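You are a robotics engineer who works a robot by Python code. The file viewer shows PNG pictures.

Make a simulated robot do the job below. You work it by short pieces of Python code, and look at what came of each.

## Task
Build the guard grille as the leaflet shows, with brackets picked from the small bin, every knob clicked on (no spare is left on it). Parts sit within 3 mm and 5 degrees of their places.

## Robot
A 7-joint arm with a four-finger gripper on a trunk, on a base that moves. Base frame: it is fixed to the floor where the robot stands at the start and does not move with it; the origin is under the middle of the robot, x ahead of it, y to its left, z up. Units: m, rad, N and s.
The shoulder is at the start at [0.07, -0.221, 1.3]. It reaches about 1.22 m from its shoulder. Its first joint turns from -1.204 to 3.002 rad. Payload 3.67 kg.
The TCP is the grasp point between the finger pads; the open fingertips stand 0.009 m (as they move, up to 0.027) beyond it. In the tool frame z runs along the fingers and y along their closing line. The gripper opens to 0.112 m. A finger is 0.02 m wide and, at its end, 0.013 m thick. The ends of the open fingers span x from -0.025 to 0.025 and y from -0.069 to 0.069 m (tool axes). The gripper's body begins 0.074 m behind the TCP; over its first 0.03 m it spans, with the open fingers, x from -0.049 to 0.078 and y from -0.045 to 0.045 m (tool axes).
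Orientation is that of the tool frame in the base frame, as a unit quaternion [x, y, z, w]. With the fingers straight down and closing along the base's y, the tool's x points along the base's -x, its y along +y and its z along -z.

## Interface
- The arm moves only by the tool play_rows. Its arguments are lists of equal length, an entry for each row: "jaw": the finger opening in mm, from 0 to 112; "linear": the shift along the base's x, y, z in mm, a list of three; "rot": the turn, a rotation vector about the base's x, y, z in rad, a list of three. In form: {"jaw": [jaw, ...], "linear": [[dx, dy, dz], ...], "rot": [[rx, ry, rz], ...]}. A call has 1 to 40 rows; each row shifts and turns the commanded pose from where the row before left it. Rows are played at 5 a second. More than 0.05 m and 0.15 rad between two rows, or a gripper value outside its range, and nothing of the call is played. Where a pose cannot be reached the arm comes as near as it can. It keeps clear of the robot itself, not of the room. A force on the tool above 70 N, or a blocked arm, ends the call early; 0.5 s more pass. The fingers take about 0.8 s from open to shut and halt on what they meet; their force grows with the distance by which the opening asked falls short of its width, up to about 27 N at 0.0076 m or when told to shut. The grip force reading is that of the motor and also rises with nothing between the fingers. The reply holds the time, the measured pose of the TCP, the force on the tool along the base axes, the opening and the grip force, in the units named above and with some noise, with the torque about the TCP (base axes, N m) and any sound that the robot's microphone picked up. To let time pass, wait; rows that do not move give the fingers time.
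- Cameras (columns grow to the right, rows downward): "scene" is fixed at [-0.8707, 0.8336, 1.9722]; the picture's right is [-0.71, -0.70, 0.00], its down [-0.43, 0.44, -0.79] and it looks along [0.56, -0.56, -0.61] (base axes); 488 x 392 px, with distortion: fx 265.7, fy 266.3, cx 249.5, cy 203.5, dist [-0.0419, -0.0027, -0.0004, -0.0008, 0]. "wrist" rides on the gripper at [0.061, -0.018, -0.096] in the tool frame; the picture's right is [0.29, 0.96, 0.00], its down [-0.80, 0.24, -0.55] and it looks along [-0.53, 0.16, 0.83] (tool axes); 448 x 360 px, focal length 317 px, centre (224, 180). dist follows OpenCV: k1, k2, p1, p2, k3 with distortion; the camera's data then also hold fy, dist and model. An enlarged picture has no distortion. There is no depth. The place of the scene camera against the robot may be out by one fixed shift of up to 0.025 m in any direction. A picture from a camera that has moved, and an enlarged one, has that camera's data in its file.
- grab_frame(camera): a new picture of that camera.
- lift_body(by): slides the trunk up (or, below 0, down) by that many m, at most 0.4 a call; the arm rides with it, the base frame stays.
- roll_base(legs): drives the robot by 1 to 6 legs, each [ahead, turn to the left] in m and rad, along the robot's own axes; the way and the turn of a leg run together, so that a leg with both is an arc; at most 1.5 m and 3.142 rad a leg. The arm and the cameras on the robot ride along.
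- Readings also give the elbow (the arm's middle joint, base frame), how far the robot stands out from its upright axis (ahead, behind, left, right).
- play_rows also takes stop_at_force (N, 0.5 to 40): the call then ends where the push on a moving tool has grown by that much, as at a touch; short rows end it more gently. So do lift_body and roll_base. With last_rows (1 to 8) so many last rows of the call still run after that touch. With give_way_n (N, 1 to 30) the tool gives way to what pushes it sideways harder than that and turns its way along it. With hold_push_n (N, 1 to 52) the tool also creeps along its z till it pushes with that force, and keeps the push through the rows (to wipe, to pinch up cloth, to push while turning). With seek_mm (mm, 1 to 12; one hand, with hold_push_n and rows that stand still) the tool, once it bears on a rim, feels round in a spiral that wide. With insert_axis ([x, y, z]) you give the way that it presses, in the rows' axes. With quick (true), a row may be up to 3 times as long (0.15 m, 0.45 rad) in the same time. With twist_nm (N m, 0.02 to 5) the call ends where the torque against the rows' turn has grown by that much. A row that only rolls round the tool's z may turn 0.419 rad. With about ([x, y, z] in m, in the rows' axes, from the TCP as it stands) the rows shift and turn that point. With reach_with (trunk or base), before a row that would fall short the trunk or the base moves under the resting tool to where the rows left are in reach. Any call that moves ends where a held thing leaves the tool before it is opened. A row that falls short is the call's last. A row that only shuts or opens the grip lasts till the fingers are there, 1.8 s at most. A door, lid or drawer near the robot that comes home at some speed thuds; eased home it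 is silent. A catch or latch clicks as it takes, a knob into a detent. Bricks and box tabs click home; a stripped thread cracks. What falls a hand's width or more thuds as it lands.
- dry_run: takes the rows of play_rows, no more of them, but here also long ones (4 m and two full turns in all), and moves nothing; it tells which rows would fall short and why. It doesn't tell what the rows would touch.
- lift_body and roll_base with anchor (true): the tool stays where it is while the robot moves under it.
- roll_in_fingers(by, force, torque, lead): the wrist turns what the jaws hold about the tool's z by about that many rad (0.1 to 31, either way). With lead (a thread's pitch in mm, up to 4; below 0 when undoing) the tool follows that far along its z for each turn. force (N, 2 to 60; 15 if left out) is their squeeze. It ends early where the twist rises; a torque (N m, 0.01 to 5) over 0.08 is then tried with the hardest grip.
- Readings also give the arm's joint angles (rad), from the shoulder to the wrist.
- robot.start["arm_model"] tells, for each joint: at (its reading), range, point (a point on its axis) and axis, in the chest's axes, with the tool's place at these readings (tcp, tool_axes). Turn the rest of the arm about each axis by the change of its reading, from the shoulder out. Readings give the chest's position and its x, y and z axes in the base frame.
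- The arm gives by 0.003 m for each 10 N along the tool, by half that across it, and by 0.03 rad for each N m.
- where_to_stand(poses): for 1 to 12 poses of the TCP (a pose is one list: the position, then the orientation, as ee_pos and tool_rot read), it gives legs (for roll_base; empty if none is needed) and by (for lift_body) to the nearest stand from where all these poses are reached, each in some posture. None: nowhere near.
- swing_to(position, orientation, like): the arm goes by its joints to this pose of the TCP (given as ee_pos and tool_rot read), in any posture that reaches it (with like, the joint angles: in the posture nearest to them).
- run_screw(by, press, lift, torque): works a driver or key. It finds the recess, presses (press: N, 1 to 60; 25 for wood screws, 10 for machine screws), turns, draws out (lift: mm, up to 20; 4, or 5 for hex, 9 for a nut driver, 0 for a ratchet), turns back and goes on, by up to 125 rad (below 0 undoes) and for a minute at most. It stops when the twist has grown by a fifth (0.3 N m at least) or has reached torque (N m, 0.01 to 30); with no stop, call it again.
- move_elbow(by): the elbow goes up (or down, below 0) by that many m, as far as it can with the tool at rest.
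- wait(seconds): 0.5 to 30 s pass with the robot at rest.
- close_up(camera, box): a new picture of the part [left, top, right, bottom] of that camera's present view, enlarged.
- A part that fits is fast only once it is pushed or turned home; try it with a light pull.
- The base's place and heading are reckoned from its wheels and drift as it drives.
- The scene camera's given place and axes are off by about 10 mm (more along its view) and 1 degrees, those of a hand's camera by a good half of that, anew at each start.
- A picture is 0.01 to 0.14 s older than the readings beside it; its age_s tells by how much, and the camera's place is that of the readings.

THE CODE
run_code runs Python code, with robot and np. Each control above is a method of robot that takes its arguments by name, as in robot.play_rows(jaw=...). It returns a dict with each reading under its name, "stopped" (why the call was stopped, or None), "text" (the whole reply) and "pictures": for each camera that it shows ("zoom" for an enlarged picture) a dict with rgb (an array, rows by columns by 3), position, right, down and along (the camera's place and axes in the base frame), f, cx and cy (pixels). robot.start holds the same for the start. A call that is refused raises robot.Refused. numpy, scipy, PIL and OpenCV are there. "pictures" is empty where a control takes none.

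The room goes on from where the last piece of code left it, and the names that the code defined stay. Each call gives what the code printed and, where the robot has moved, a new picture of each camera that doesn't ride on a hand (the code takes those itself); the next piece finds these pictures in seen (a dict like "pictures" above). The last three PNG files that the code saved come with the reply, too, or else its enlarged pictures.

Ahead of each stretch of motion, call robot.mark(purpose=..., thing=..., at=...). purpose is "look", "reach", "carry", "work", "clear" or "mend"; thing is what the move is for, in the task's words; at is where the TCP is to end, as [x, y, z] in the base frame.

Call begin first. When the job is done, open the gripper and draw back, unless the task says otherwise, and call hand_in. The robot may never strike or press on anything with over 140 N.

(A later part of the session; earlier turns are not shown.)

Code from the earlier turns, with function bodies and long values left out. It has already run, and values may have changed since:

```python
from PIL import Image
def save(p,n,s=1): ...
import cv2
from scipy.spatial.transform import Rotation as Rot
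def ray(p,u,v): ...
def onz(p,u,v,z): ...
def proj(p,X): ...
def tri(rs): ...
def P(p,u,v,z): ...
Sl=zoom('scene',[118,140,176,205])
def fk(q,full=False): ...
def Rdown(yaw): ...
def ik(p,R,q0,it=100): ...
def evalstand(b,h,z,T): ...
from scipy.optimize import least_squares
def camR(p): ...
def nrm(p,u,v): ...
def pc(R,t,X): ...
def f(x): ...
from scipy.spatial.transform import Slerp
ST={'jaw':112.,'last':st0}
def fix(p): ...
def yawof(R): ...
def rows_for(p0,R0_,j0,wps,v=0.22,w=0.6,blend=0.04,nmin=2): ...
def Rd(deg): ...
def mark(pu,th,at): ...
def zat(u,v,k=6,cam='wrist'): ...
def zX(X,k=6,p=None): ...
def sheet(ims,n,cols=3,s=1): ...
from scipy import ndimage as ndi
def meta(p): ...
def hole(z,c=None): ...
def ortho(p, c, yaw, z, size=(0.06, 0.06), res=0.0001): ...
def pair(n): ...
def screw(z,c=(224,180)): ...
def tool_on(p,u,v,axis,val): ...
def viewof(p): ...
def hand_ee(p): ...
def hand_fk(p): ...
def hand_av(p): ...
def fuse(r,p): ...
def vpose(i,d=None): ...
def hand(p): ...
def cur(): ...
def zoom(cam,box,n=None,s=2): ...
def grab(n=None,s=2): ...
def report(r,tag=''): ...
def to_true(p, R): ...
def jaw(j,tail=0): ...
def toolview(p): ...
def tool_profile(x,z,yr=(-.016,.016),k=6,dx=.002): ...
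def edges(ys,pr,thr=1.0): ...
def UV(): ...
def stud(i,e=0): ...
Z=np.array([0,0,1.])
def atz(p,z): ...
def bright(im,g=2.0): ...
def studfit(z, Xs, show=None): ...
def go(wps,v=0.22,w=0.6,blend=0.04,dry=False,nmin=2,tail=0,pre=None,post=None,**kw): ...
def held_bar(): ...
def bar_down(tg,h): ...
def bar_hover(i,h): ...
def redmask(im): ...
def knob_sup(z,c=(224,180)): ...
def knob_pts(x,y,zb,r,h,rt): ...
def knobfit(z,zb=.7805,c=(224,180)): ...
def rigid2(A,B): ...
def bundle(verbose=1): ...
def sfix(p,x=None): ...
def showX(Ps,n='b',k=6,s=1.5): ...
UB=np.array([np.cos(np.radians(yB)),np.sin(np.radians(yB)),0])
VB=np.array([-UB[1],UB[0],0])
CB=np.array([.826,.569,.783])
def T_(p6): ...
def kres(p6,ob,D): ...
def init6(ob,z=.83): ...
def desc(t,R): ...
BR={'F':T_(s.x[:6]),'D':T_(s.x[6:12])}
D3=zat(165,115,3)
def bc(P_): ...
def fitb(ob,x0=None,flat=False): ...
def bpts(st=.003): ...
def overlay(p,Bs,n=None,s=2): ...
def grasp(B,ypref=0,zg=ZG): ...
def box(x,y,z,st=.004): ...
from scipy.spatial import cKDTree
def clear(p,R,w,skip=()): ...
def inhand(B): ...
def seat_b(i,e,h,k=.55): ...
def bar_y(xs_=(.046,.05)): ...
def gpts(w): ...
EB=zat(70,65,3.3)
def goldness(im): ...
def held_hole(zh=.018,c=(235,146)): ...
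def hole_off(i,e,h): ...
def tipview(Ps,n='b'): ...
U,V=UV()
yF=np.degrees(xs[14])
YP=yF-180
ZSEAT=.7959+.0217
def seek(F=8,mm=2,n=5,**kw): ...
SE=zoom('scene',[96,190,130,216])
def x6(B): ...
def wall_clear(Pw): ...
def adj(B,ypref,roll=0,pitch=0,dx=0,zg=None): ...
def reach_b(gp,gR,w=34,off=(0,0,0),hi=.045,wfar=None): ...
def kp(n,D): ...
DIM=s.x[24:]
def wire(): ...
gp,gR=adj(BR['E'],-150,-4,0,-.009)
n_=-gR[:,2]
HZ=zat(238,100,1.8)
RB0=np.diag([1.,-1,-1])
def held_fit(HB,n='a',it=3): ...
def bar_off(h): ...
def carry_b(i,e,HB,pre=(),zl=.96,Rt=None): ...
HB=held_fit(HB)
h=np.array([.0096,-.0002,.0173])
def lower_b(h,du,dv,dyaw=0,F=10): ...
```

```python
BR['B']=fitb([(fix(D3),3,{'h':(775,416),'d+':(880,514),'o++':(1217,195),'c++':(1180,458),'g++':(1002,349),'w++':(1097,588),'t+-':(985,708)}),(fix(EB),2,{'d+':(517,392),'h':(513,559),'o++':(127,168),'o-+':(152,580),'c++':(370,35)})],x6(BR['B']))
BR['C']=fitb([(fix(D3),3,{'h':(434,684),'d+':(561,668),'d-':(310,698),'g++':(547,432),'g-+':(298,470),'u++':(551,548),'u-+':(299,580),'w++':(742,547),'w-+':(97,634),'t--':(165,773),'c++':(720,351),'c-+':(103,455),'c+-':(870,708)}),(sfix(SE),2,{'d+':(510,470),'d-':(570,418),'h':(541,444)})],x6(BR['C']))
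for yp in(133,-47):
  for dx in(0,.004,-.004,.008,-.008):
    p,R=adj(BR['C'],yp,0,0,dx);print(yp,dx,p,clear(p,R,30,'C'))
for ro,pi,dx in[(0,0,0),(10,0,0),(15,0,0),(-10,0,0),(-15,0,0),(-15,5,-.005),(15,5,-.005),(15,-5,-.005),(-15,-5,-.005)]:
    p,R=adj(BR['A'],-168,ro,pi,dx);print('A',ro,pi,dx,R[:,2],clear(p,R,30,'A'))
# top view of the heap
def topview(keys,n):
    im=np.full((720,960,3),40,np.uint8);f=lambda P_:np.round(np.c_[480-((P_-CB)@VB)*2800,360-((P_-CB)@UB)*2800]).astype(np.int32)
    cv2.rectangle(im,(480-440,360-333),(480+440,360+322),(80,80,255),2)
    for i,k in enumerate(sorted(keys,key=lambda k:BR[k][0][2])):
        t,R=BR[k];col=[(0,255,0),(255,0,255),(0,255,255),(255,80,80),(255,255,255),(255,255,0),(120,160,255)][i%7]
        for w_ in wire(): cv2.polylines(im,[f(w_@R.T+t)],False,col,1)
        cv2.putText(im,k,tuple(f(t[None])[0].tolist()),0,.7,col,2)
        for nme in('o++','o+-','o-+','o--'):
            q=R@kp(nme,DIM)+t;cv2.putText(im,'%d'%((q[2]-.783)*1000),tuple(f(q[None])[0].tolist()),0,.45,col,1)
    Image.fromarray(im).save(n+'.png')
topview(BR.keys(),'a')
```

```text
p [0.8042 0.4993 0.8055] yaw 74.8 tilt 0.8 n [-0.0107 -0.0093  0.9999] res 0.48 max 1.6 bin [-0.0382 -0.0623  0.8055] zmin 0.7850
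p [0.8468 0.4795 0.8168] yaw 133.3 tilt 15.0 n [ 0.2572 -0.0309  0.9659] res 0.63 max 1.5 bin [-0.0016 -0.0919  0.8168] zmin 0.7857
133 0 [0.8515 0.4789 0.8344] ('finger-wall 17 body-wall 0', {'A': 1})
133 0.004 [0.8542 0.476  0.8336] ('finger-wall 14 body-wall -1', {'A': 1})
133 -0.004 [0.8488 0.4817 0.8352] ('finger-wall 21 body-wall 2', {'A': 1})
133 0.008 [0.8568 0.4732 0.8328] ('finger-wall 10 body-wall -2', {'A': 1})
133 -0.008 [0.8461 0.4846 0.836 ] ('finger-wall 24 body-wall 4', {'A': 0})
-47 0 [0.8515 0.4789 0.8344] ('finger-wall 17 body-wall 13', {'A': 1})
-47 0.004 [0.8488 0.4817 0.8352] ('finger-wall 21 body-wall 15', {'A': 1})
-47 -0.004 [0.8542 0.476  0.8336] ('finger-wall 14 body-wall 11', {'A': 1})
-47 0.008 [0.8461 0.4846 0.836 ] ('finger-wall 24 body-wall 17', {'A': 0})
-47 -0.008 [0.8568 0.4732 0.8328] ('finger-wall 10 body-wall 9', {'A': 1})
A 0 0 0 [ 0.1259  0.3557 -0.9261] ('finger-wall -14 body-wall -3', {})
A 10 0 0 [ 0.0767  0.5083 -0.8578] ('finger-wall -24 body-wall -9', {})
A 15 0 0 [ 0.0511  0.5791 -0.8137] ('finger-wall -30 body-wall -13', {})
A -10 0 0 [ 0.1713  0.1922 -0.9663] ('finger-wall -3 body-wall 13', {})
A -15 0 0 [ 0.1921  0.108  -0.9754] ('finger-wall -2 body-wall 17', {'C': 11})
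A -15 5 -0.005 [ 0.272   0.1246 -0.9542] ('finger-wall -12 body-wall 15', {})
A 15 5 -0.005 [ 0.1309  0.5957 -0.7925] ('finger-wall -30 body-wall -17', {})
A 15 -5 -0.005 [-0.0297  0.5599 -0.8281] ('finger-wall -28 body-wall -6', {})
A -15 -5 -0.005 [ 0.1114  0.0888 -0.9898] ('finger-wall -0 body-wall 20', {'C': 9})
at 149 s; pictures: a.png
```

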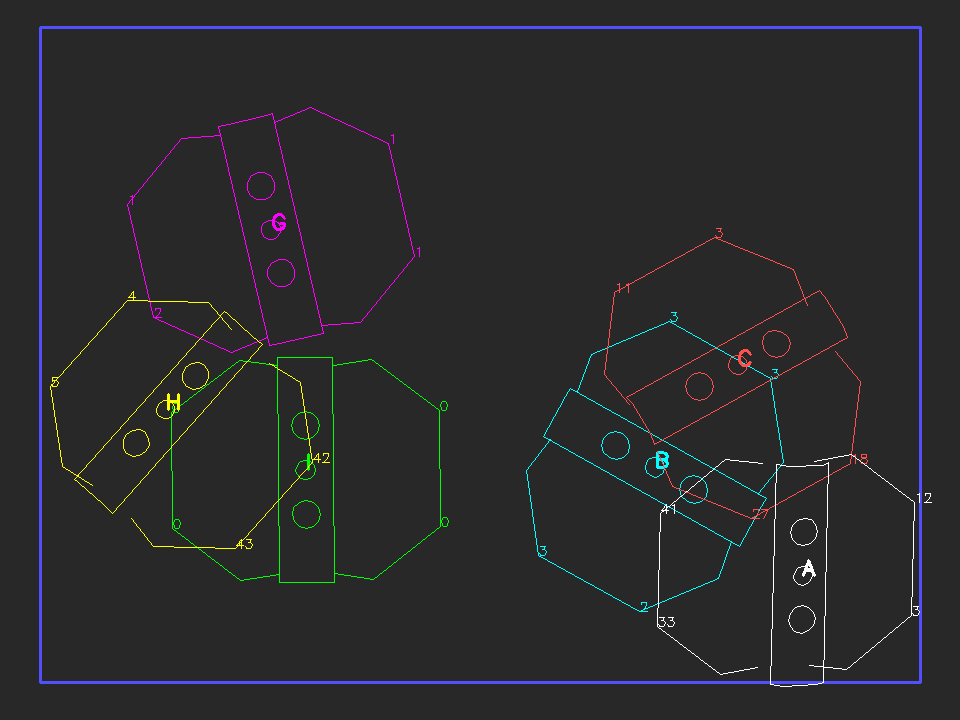

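```python
mark('clear','bracket',atz(ST['cp'],.89))
jaw(36)
for w_ in(27,30):
  for dx in(-.012,-.015): p,R=adj(BR['C'],-47,0,0,dx);print(w_,dx,clear(p,R,w_,'C'))
gp,gR=adj(BR['C'],-47,0,0,-.013)
r=reach_b(gp,gR,32,VB*.004)
W=grab();overlay(fix(W),{k:BR[k] for k in 'CAB'},'a',3);
```

```text
t 149.8 p [0.6836 0.257  0.8336] yaw -162.48 F [-0.2, -0.4, -0.1] M [0.03, -0.02, 0.01] w 0.0358 g 0.2 q [1.47 1.6  1.15 2.02 1.33 1.1  1.14]  ['mean force: [0.5, 0.09, 0.1]']
27 -0.012 ('finger-wall 7 body-wall 8', {'A': 3})
27 -0.015 ('finger-wall 5 body-wall 6', {'A': 4})
30 -0.012 ('finger-wall 7 body-wall 8', {'A': 2})
30 -0.015 ('finger-wall 4 body-wall 6', {'A': 3})
 t 154.4 p [0.8705 0.4721 0.8753] yaw -46.74 F [-0.2, -0.4, -0.7] M [0.0, 0.02, 0.0] w 0.0328 g 0.1 q [ 1.44  1.09  1.33  1.18  1.9   1.33 -1.36]  
   err mm [-0.6  1.1  0. ] mrad [-1.7  2.1  0.1]
at 154 s; pictures: scene, a.png
```

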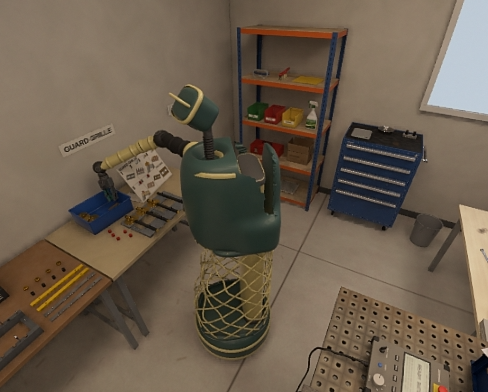

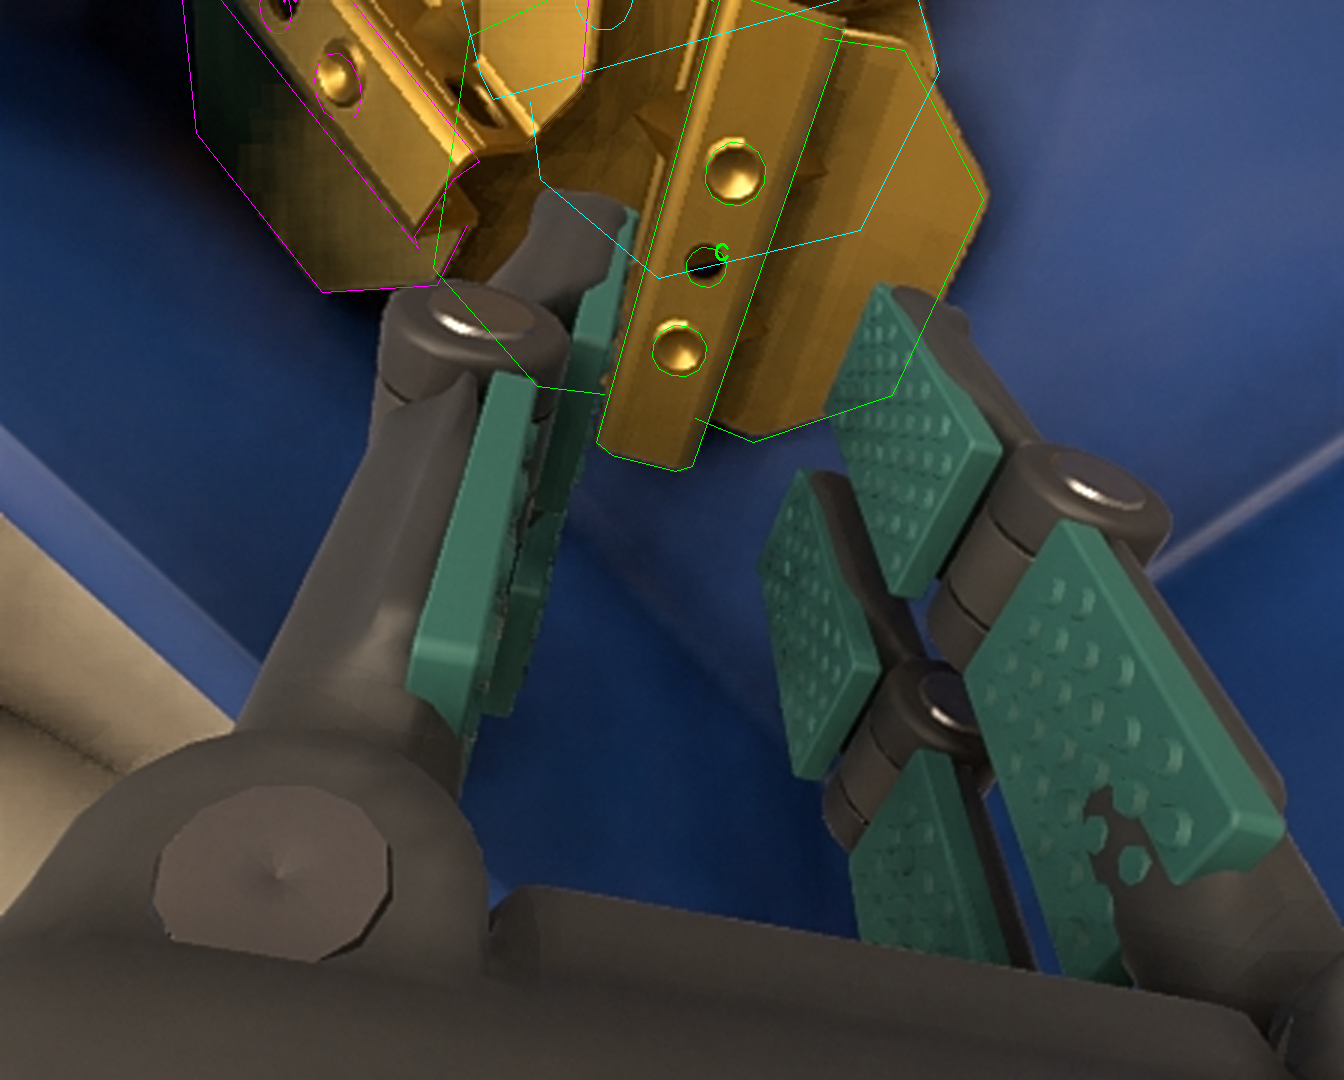

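```python
n_=-gR[:,2];gp=gp+gR[:,0]*.0007+n_*.0005
r=go([(gp+n_*.025,gR,29),(gp,gR,28)],v=.05,blend=.01)
print(inhand(BR['C'])[0],clear(*cur(),28,'C'))
jaw(0)
HB=inhand(BR['C']);print(HB[0],Rot.from_matrix(HB[1]).as_euler('xyz',degrees=True))
HB=(np.array([HB[0][0],-.0002,HB[0][2]]),RB0)
W=grab();overlay(toolview(W),{'C':HB},'a',3);
```

```text
t 156.3 p [0.8594 0.4703 0.8319] yaw -46.73 F [-0.4, -0.4, -0.3] M [-0.02, 0.0, 0.01] w 0.0282 g 0.0 q [ 1.39  1.08  1.31  1.18  1.91  1.26 -1.36]  
   err mm [-0.5  0.2 -0.5] mrad [-0.2  4.2  0.4]
[0.0119 0.0002 0.0181] ('finger-wall 7 body-wall 7', {'A': 2})
 t 157.3 p [0.8595 0.4707 0.8321] yaw -46.73 F [0.0, -0.6, 0.6] M [0.01, 0.01, 0.0] w 0.02 g 26.5 q [ 1.39  1.08  1.31  1.18  1.91  1.26 -1.36]  ['mean force: [0.11, -0.21, -0.03]']
[ 0.0116 -0.0001  0.0183] [179.7876  -0.2536   0.0295]
at 157 s; pictures: scene, a.png
```

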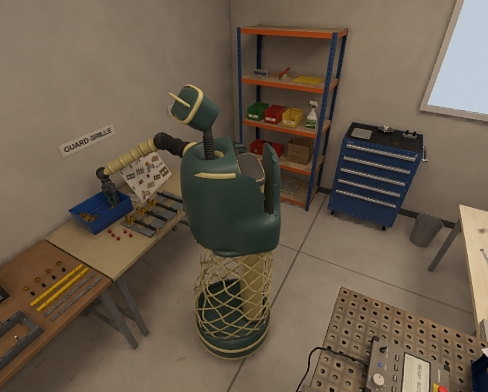

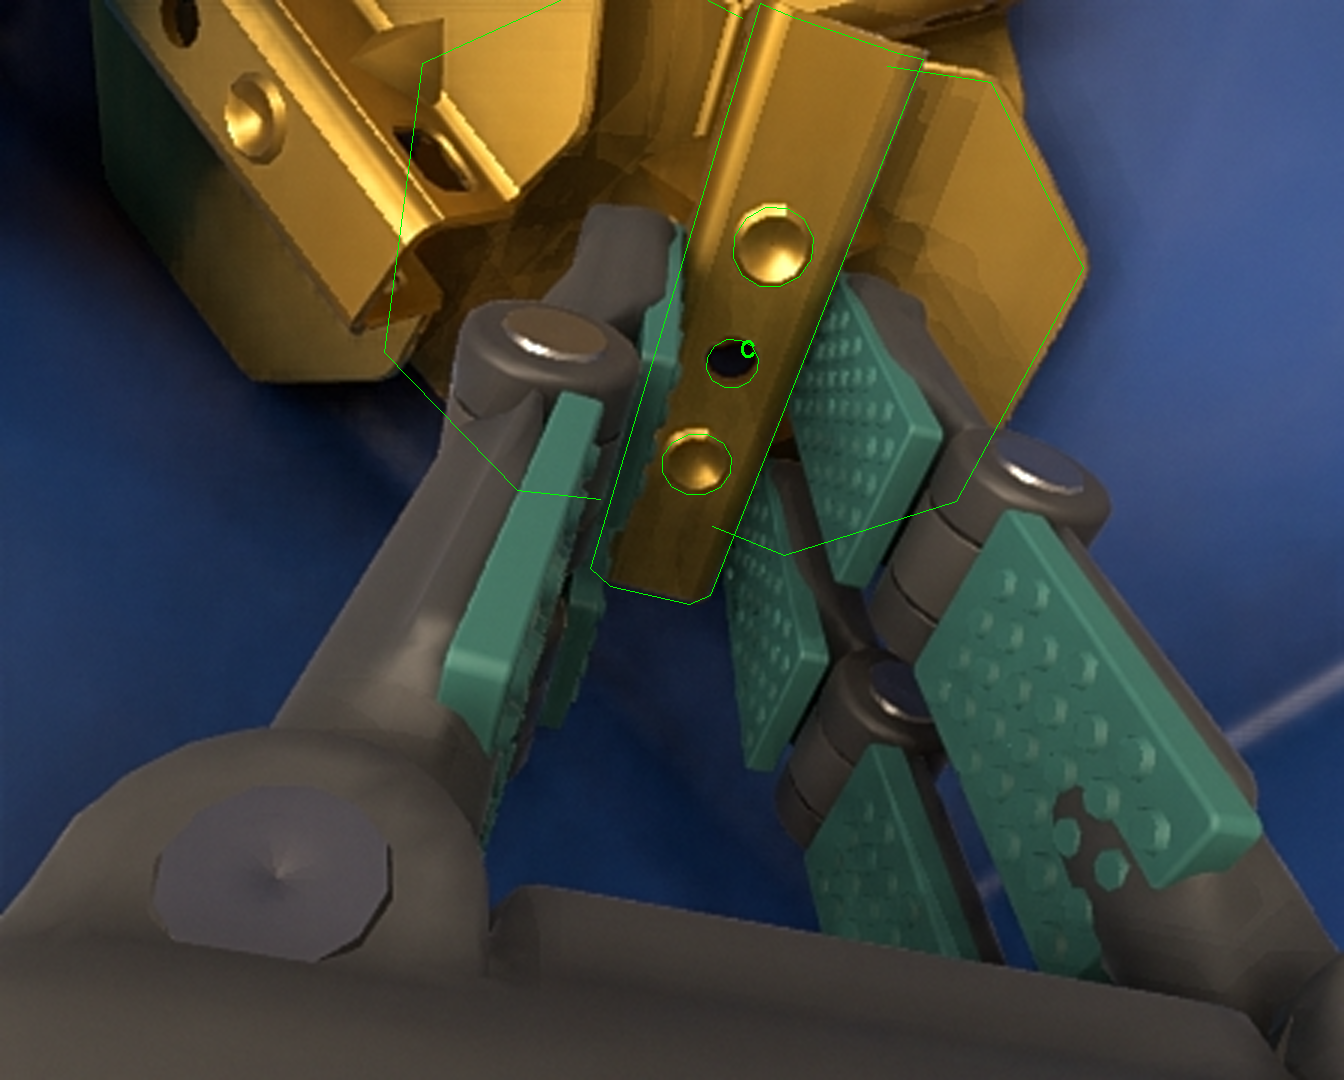

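```python
Sl['vid']=0;pl=sfix(Sl);L0=onz(pl,448/2,756/2,.783);L1=onz(pl,797/2,415/2,.783);e=(L1-L0)/np.linalg.norm(L1-L0)
def onplane(u,v,P0):
    o,d=ray(pl,u,v);return o+d*((P0-o)@e)/(d@e)
L2=onplane(117/2,354/2,L0);L3=onplane(534/2,56/2,L1);print(L0,L1,L2,L3)
LEAF=cKDTree(np.array([L0*(1-a)*(1-b)+L1*a*(1-b)+L2*(1-a)*b+L3*a*b for a in np.linspace(0,1,60) for b in np.linspace(0,1,45)]))
def path_clear(wps,held=None,w=20,**kw):
    rows=rows_for(ST['cp'],ST['cR'],ST['jaw'],wps,**kw);p=ST['cp'].copy();R=ST['cR'];f,b=gpts(w);G=np.vstack([f[::7],b[::5],box((-.05,.05),(-.05,.05),(-.27,-.104),.02)]+([bpts()[::3]@held[1].T+held[0]] if held else []));m=[]
    for l,ro in zip(rows['linear'],rows['rot']):
        p=p+np.array(l)/1000;R=Rot.from_rotvec(ro).as_matrix()@R;Q=G@R.T+p;m.append((LEAF.query(Q)[0].min(),wall_clear(Q)))
    m=np.array(m);print('rows',len(m),'leaflet %.0f'%(m[:,0].min()*1e3),'bin',np.round(m[:,1]*1e3).astype(int).tolist());return m
def carry_wps(i,e,HB,pre=(),zl=.96,Rt=None,via=None):
    Rt=Rd(YP) if Rt is None else Rt
    hw=Rt@HB[0];tg=stud(i,e)-atz(hw,0)-V*.0008-U*.0003
    wps=list(pre) if len(pre) else [(ST['cp']+Z*.05,ST['cR'],0)]
    p0,R0_=wps[-1][:2];Rm=Slerp([0,1],Rot.from_matrix([R0_,Rt]))
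    wps+=[(atz(p0,zl),Rm(.12).as_matrix(),0)]
    if via is not None: p0=atz(via,zl);wps+=[(p0,Rm(.55).as_matrix(),0)]
    d=np.linalg.norm((tg-p0)[:2]);a=.07/d
    wps+=[(atz(tg+(p0-tg)*min(a,.3),zl if via is None else zl-.02),Rm(.88).as_matrix(),0),(atz(tg,.90),Rt,0),(atz(tg,.839-hw[2]),Rt,0)]
    return wps,atz(tg,ZSEAT-hw[2])
def carry(wps,at):
    mark('carry','bracket',at);return go(wps,v=.2,w=.7,blend=.035,tail=2)
HB=(np.array([.0122,-.0002,.018]),RB0)
p0=ST['cp'];wps,at=carry_wps(4,1,HB,pre=[(p0+UB*.036+VB*.008+Z*.006,ST['cR'],0),(p0+UB*.036+VB*.015+Z*.06,ST['cR'],0)],Rt=Rd(yF),via=[.745,.36])
m=path_clear(wps,HB,v=.2,w=.7,blend=.035)
```

```text
[0.7683 0.304  0.783 ] [ 0.9646 -0.0673  0.783 ] [0.8997 0.3734 1.046 ] [1.0973 0.0029 1.0424]
rows 18 leaflet 22 bin [10, 11, 29, 35, 38, 40, 33, 32, 30, 31, 29, 41, 70, 105, 139, 159, 161, 161]
at 157 s; pictures: none, as the robot has not moved
```

```python
S=zoom('scene',[85,135,185,215]);im=S['rgb'].copy()
for P_ in(L0,L1,L2,L3):
    u,v=proj(sfix(S),P_)[0];cv2.drawMarker(im,(int(u),int(v)),(0,255,0),0,8)
sheet([im],'a',1,2.5)
def arm_pts(p,R):
    r=ST['last'];Rc=np.array(r['chest axes']).T;c=np.array(r['chest position']);q=np.array(r['joint angles'])
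    for k in range(8):
        pp,RR,pts,axs=fk(q,True);e=np.r_[Rc.T@(p-c)-pp,0.3*Rot.from_matrix(Rc.T@R@RR.T).as_rotvec()];J=np.vstack([np.cross(axs,pp-pts).T,0.3*axs.T]);q=q+J.T@np.linalg.solve(J@J.T+1e-4*np.eye(6),e)
    pts=fk(q,True)[2]@Rc.T+c;return pts[4],pts[5]
def fore(p,R):
    a,b=arm_pts(p,R);Q=np.array([a*(1-s)+b*s for s in np.linspace(0,1,40)]);d=LEAF.query(Q)[0];return round(d.min()*1e3),round(np.linalg.norm(Q[d.argmin()]-b)*1e3),np.round(a,3),np.round(b,3)
print('now',fore(*cur()))
for w_ in wps: print(w_[0],fore(w_[0],w_[1]))
```

```text
now (45, 84, array([0.774, 0.203, 1.179]), array([0.918, 0.464, 1.046]))
[0.8928 0.4866 0.8384] (54, 100, array([0.783, 0.229, 1.179]), array([0.95 , 0.48 , 1.052]))
[0.8911 0.4934 0.8924] (98, 92, array([0.784, 0.224, 1.211]), array([0.948, 0.486, 1.106]))
[0.8911 0.4934 0.96  ] (156, 92, array([0.784, 0.216, 1.252]), array([0.942, 0.491, 1.176]))
[0.745 0.36  0.96 ] (185, 0, array([0.704, 0.055, 1.257]), array([0.772, 0.365, 1.18 ]))
[0.7391 0.2219 0.94  ] (236, 0, array([ 0.647, -0.075,  1.244]), array([0.746, 0.224, 1.161]))
[0.7366 0.1627 0.9   ] (249, 0, array([ 0.621, -0.122,  1.232]), array([0.737, 0.163, 1.122]))
[0.7366 0.1627 0.857 ] (228, 0, array([ 0.63 , -0.112,  1.22 ]), array([0.737, 0.163, 1.079]))
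at 157 s; pictures: a.png
```

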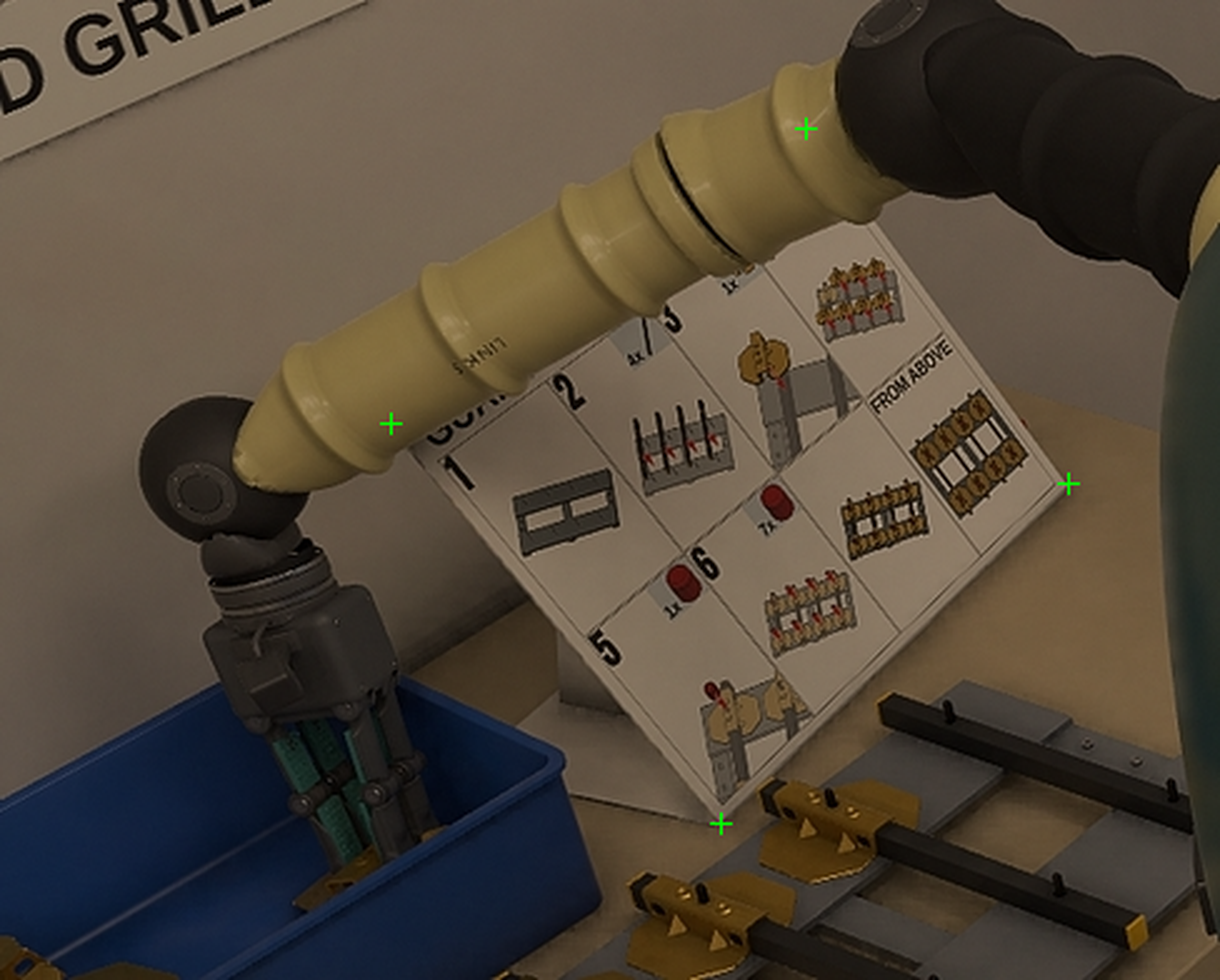

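```python
wps,at=carry_wps(4,1,HB,pre=[(p0+UB*.036+VB*.012+Z*.008,ST['cR'],0),(p0+UB*.03+VB*.03+Z*.06,ST['cR'],0)],Rt=Rd(yF),via=[.725,.40])
m=path_clear(wps,HB,v=.2,w=.7,blend=.02)
mark('work','bracket',wps[0][0])
if m[:,0].min()>.03:
    mark('carry','bracket',at);r=go(wps,v=.19,w=.7,blend=.025,tail=2)
    del BR['C']
    h,z=held_hole(.018,(244,120));print(h);hole_off(4,1,h);bar_off(h)
    W=grab();overlay(toolview(W),{'C':(h,RB0)},'a',3);zz=tipview([stud(3,1)])
```

```text
rows 19 leaflet 33 bin [11, 13, 35, 46, 49, 53, 43, 36, 33, 32, 28, 26, 38, 69, 104, 138, 159, 161, 161]
 t 162.8 p [0.7377 0.1648 0.8574] yaw 17.46 F [0.6, -0.2, -1.1] M [-0.05, -0.01, 0.04] w 0.02 g 26.3 q [ 1.53  1.76  1.16  1.98  1.38  1.16 -2.22]  ['mean force: [-0.18, -0.07, -1.42]']
   err mm [1.  2.1 0.4] mrad [-3.4  4.9 -4. ]
[ 0.0123 -0.0004  0.018 ]
true off U,V 1.1 0.7  cmd off -0.4 -1.0 yaw -0.23
[(-0.08, [(-9.05, 1.8), (-8.7, -7.5), (9.9, -6.1)]), (-0.1, [(-8.8, 6.2)])]
945.8 360.4
at 163 s; pictures: scene, a.png, b.png
```

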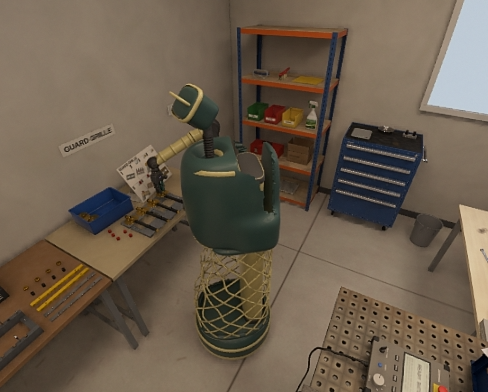

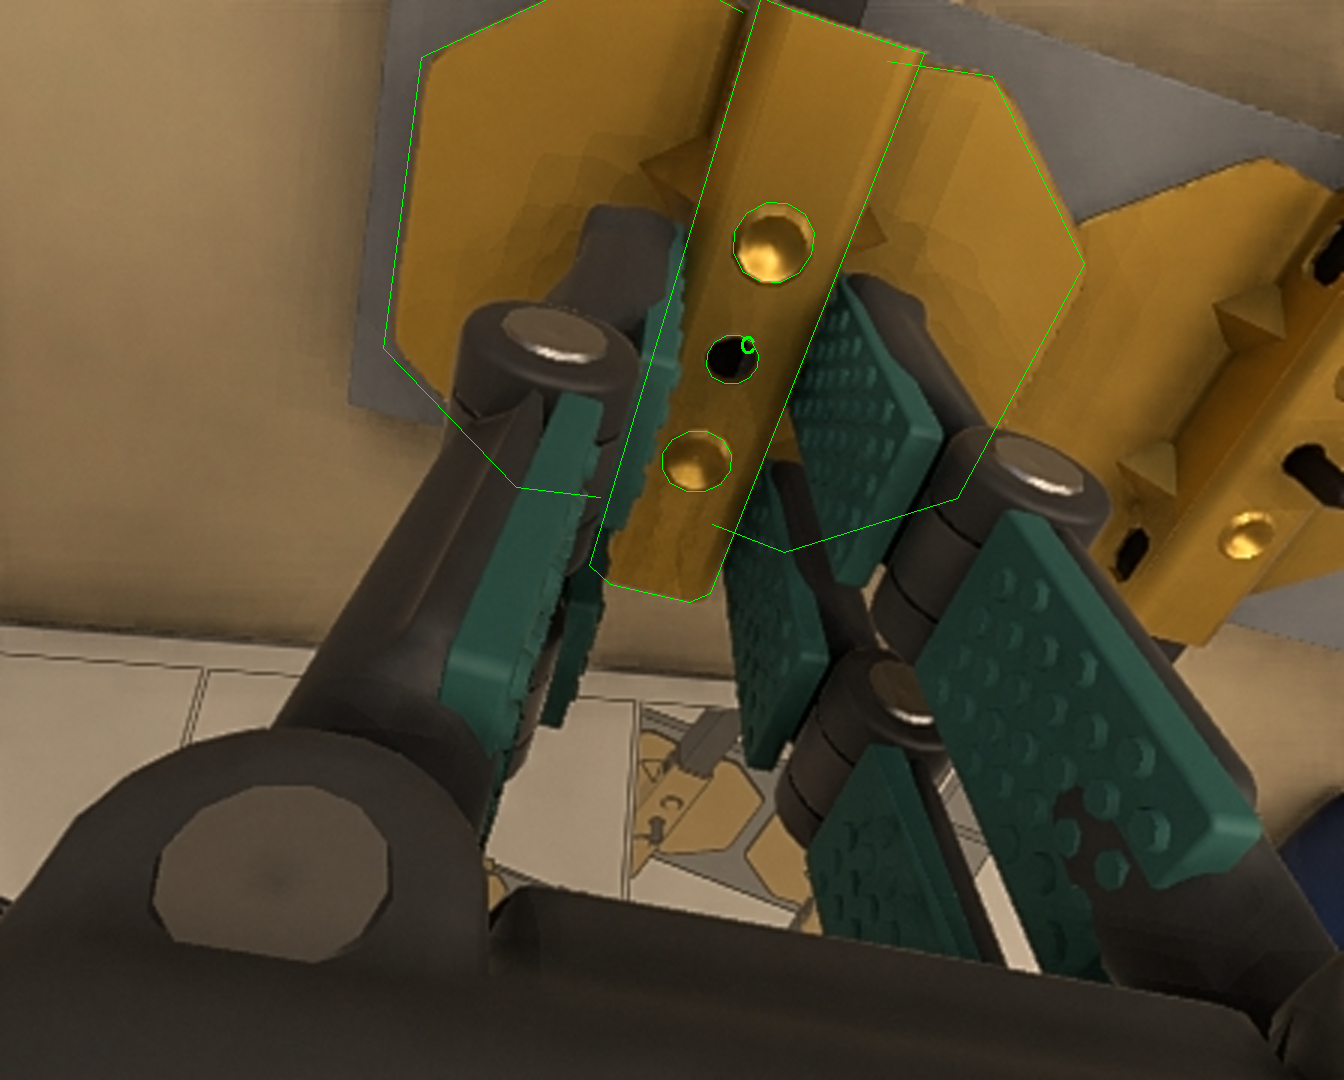

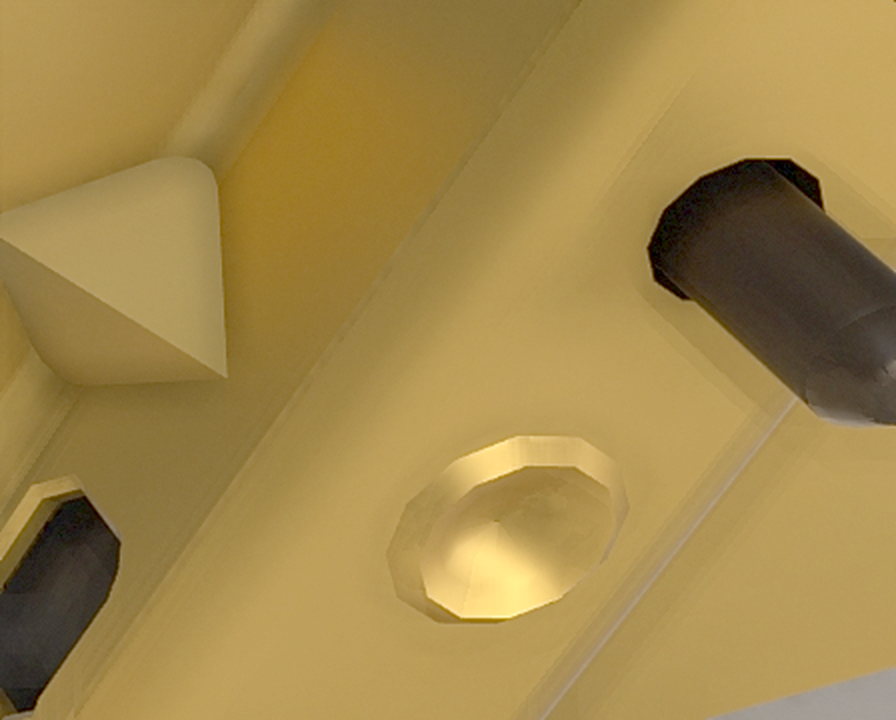

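```python
t,R=cur();z=zat(275,10,6);save(dict(rgb=bright(z['rgb'],1.6)),'a',2)
g=cv2.GaussianBlur(z['rgb'].astype(np.float32).mean(2),(0,0),1.5)
for row in(8,16,24):
    gr=np.gradient(g[row]);j=250+np.argmax(gr[250:380]);print(j,tool_on(z,j+.5,row+.5,2,t[2]-.8109+(R@[.057,0,0])[2]))
zz=tipview([stud(4,1)+Z*.008])
```

```text
307 [0.0543 0.0062 0.0468]
305 [0.0538 0.0063 0.0468]
302 [0.0534 0.0063 0.0468]
448.2 359.4
at 163 s; pictures: a.png, b.png
```

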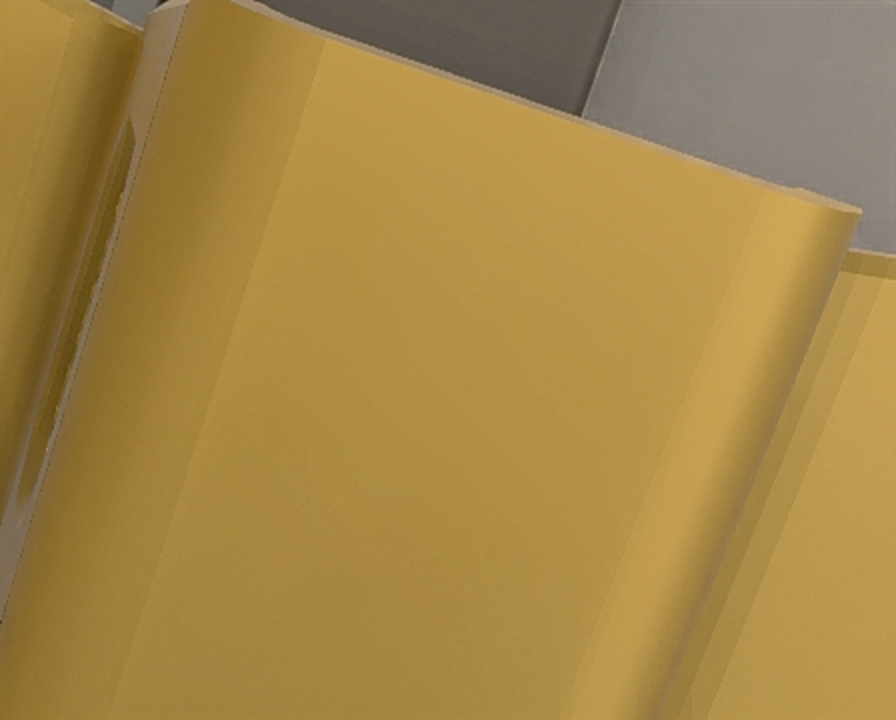

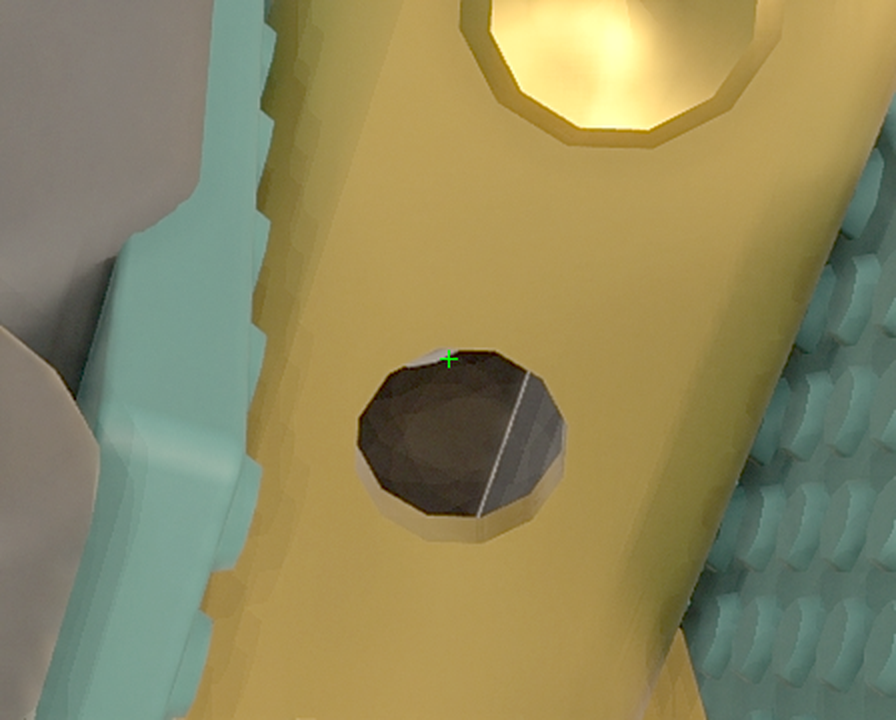

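```python
print(tool_on(zz[0],252.5,221.5,2,t[2]-.8109))
ok=lower_b(h,0,-.75,.15);W=grab('a');hole_off(4,1,h)
```

```text
[0.0014 0.0066 0.0465]
 t 164.3 p [0.7392 0.163  0.8502] yaw 17.50 F [-1.1, 1.8, -0.7] M [0.07, 0.03, 0.01] w 0.02 g 27.0 q [ 1.53  1.76  1.14  1.95  1.4   1.14 -2.24] STOP stopped in row 5: the force on the tool changed by as much as was asked; the commanded pose now lies on the row's line, as far along as the tool got ["stopped in row 5: the force on the tool changed by as much as was asked; the commanded pose now lies on the row's line, as far along as the tool got"]
   err mm [ 2.3  1.  18.1] mrad [ 1.2  9.2 -5.8]
seat expected 0.8356 got 0.8502
true off U,V 2.0 -1.4  cmd off -0.4 -1.8 yaw -0.18
at 164 s; pictures: scene, a.png
```

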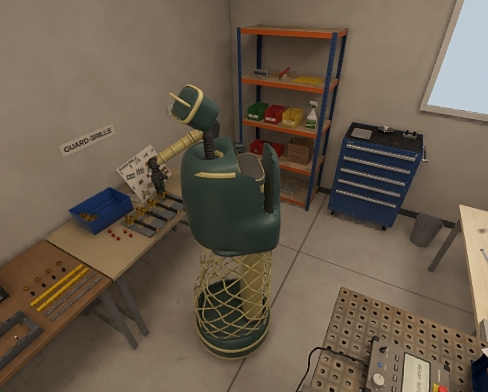

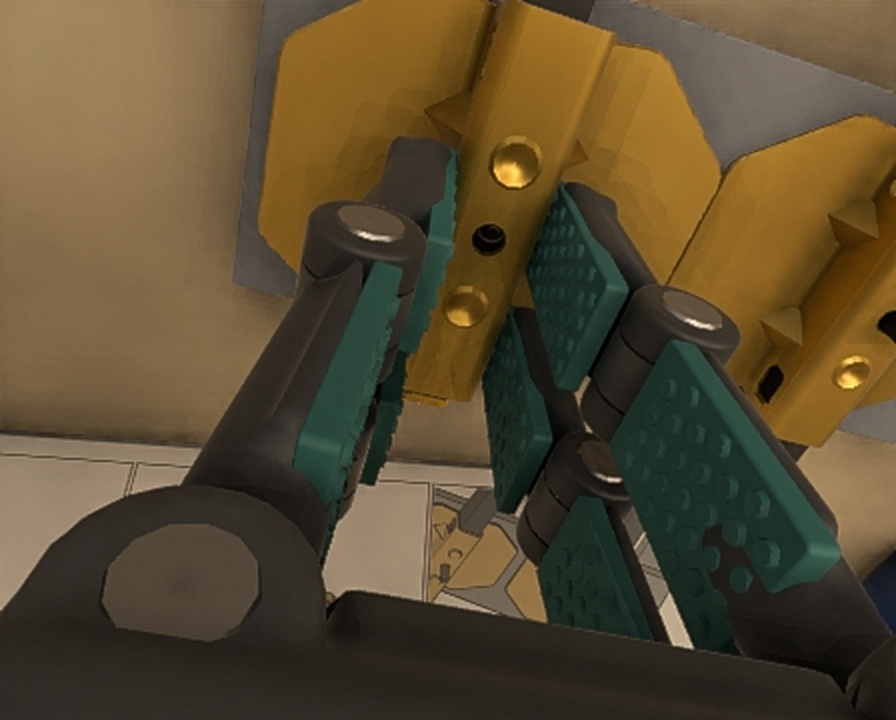

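```python
def edge_top(h):
    t,R=cur();z=zat(283,10,6);g=cv2.GaussianBlur(z['rgb'].astype(np.float32).mean(2),(0,0),1.5);o=[]
    for row in(6,14,22):
        u0=proj(toolview(z),[.055,.0072,t[2]-.8109])[0][0];a=int(u0-45);gr=np.gradient(g[row]);j=a+np.argmax(np.abs(gr[a:a+90]));o.append(tool_on(z,j+.5,row+.5,2,t[2]-.8109+(R@[.057,0,0])[2])[1]-.0074)
    print('bar centre y',np.round(np.array(o)*1e3,2))
edge_top(h);zz=tipview([stud(4,1)]);print(held_hole(.018,(244,120))[0])
```

```text
bar centre y [0.44 0.44 0.43]
447.9 359.9
[ 0.0123 -0.0005  0.018 ]
at 164 s; pictures: b.png
```

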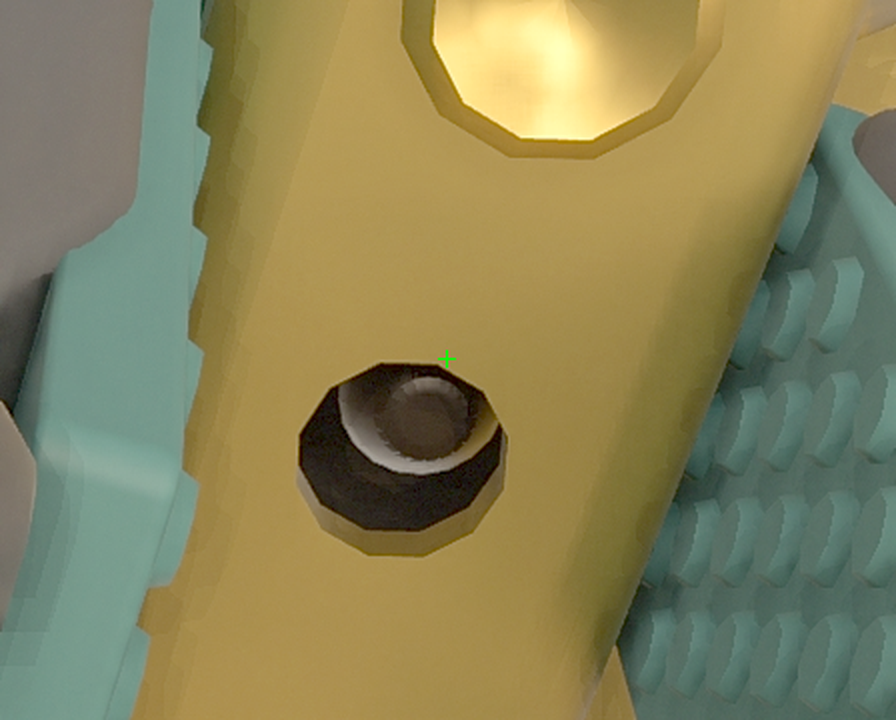

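```python
print(tool_on(zz[0],212.5,211,2,cur()[0][2]-.8274))
def lower_b(h,du,dv,dyaw=0,F=10,dz=-.001):
    a=ST['cp']+U*du/1000+V*dv/1000;Rn=Rot.from_euler('z',dyaw,degrees=True).as_matrix()@ST['cR'];zs=ZSEAT-(Rn@h)[2]
    r=go([(a+Z*dz,Rn,0),(atz(a,zs-.0035),Rn,0)],v=.02,blend=.0005,stop_at_force=F);print('seat expected',round(zs,4),'got',round(cur()[0][2],4));return cur()[0][2]<zs+.003
ok=lower_b(h,0,.8,0.05,dz=0);W=grab('a');hole_off(4,1,h);edge_top(h)
```

```text
[0.0119 0.0009 0.0228]
 t 166.3 p [0.7361 0.1632 0.8348] yaw 17.98 F [2.9, -0.3, -0.9] M [0.02, -0.06, 0.01] w 0.02 g 26.6 q [ 1.52  1.74  1.12  1.96  1.36  1.11 -2.22]  
   err mm [-0.5  0.4  2.7] mrad [ 5.1 -2.3  1.7]
seat expected 0.8356 got 0.8348
true off U,V -0.7 -0.4  cmd off -0.4 -1.0 yaw 0.30
bar centre y [0.16 0.11 0.11]
at 166 s; pictures: scene, a.png
```

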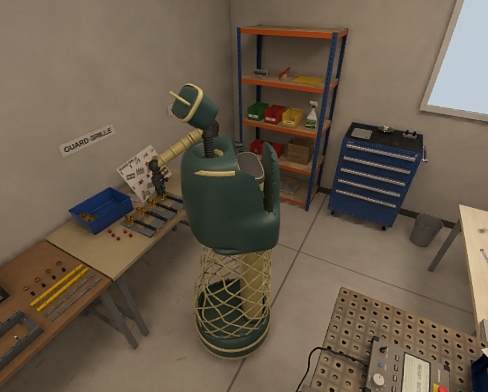

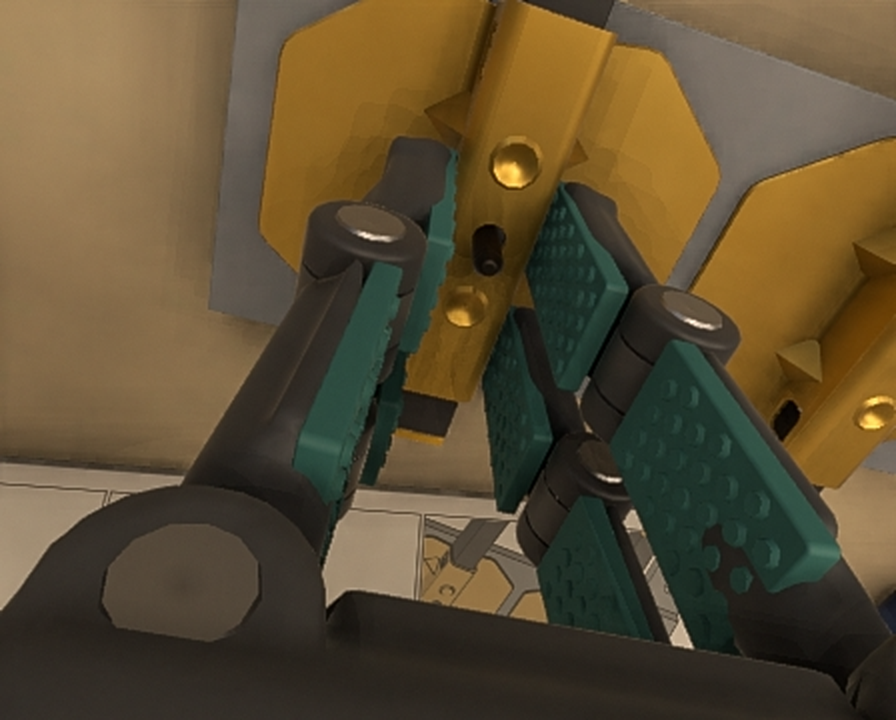

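```python
mark('clear','bracket',atz(ST['cp'],.89))
jaw(36)
mark('reach','bracket',[.80,.52,.824])
p0=ST['cp'];wps=[(atz(p0,.90),ST['cR'],40),([.72,.33,.985],Rd(10),90),(atz(CB-.075*UB-.028*VB,1.0),Rd(5),112)]
m=path_clear(wps,None,100)
r=go(wps,v=.24,blend=.06,tail=1)
WG=grab();overlay(fix(WG),BR,'a',3);
```

```text
t 167.5 p [0.7348 0.163  0.8333] yaw 17.99 F [-0.5, 0.2, 0.5] M [-0.01, 0.0, 0.01] w 0.0357 g 0.0 q [ 1.52  1.74  1.11  1.95  1.38  1.1  -2.24]  ['mean force: [0.26, -0.21, 0.0]']
rows 13 leaflet 69 bin [142, 141, 131, 98, 67, 55, 66, 74, 78, 81, 84, 86, 87]
 t 171.2 p [0.7581 0.5247 1.0037] yaw 5.08 F [-0.6, -0.2, 1.3] M [0.01, 0.0, -0.01] w 0.111 g 0.0 q [ 1.64  1.16  1.34  1.66  1.58  1.4  -1.76]  
   err mm [-2.   1.2  3.7] mrad [1.9 2.1 1.4]
at 171 s; pictures: scene, a.png
```

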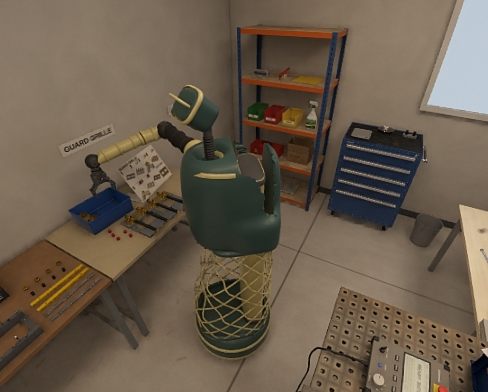

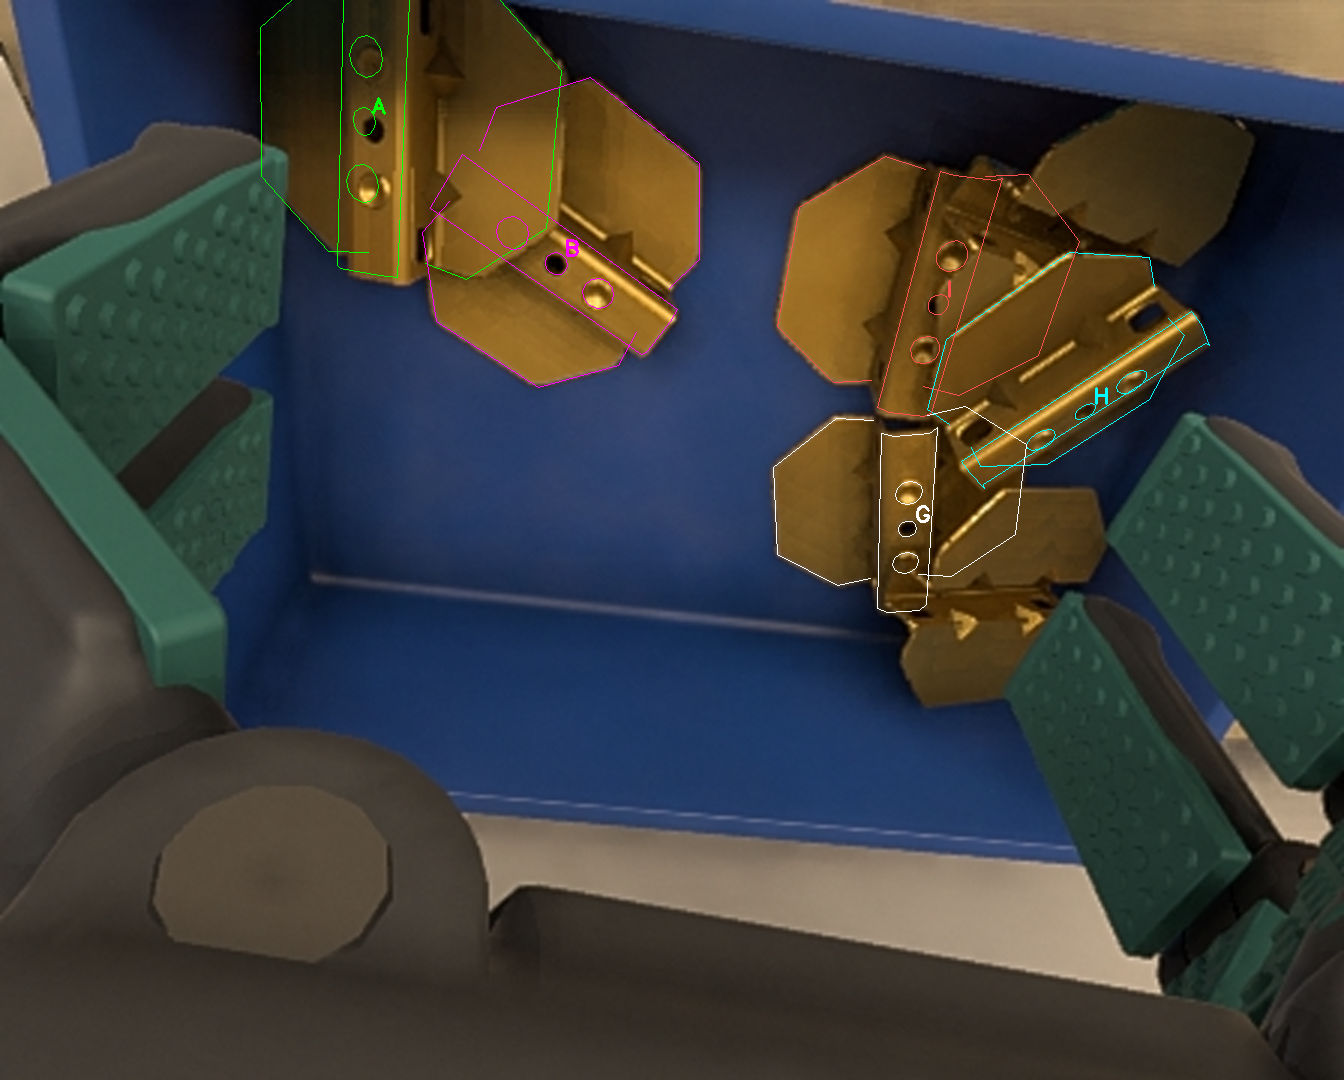

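```python
GA=zat(160,65,2.6);save(GA,'a',3)
GG=zat(320,185,2.8);save(GG,'b',3)
GH=zat(340,100,2.6);save(GH,'c',3)
```

```text
at 171 s; pictures: a.png, b.png, c.png
```

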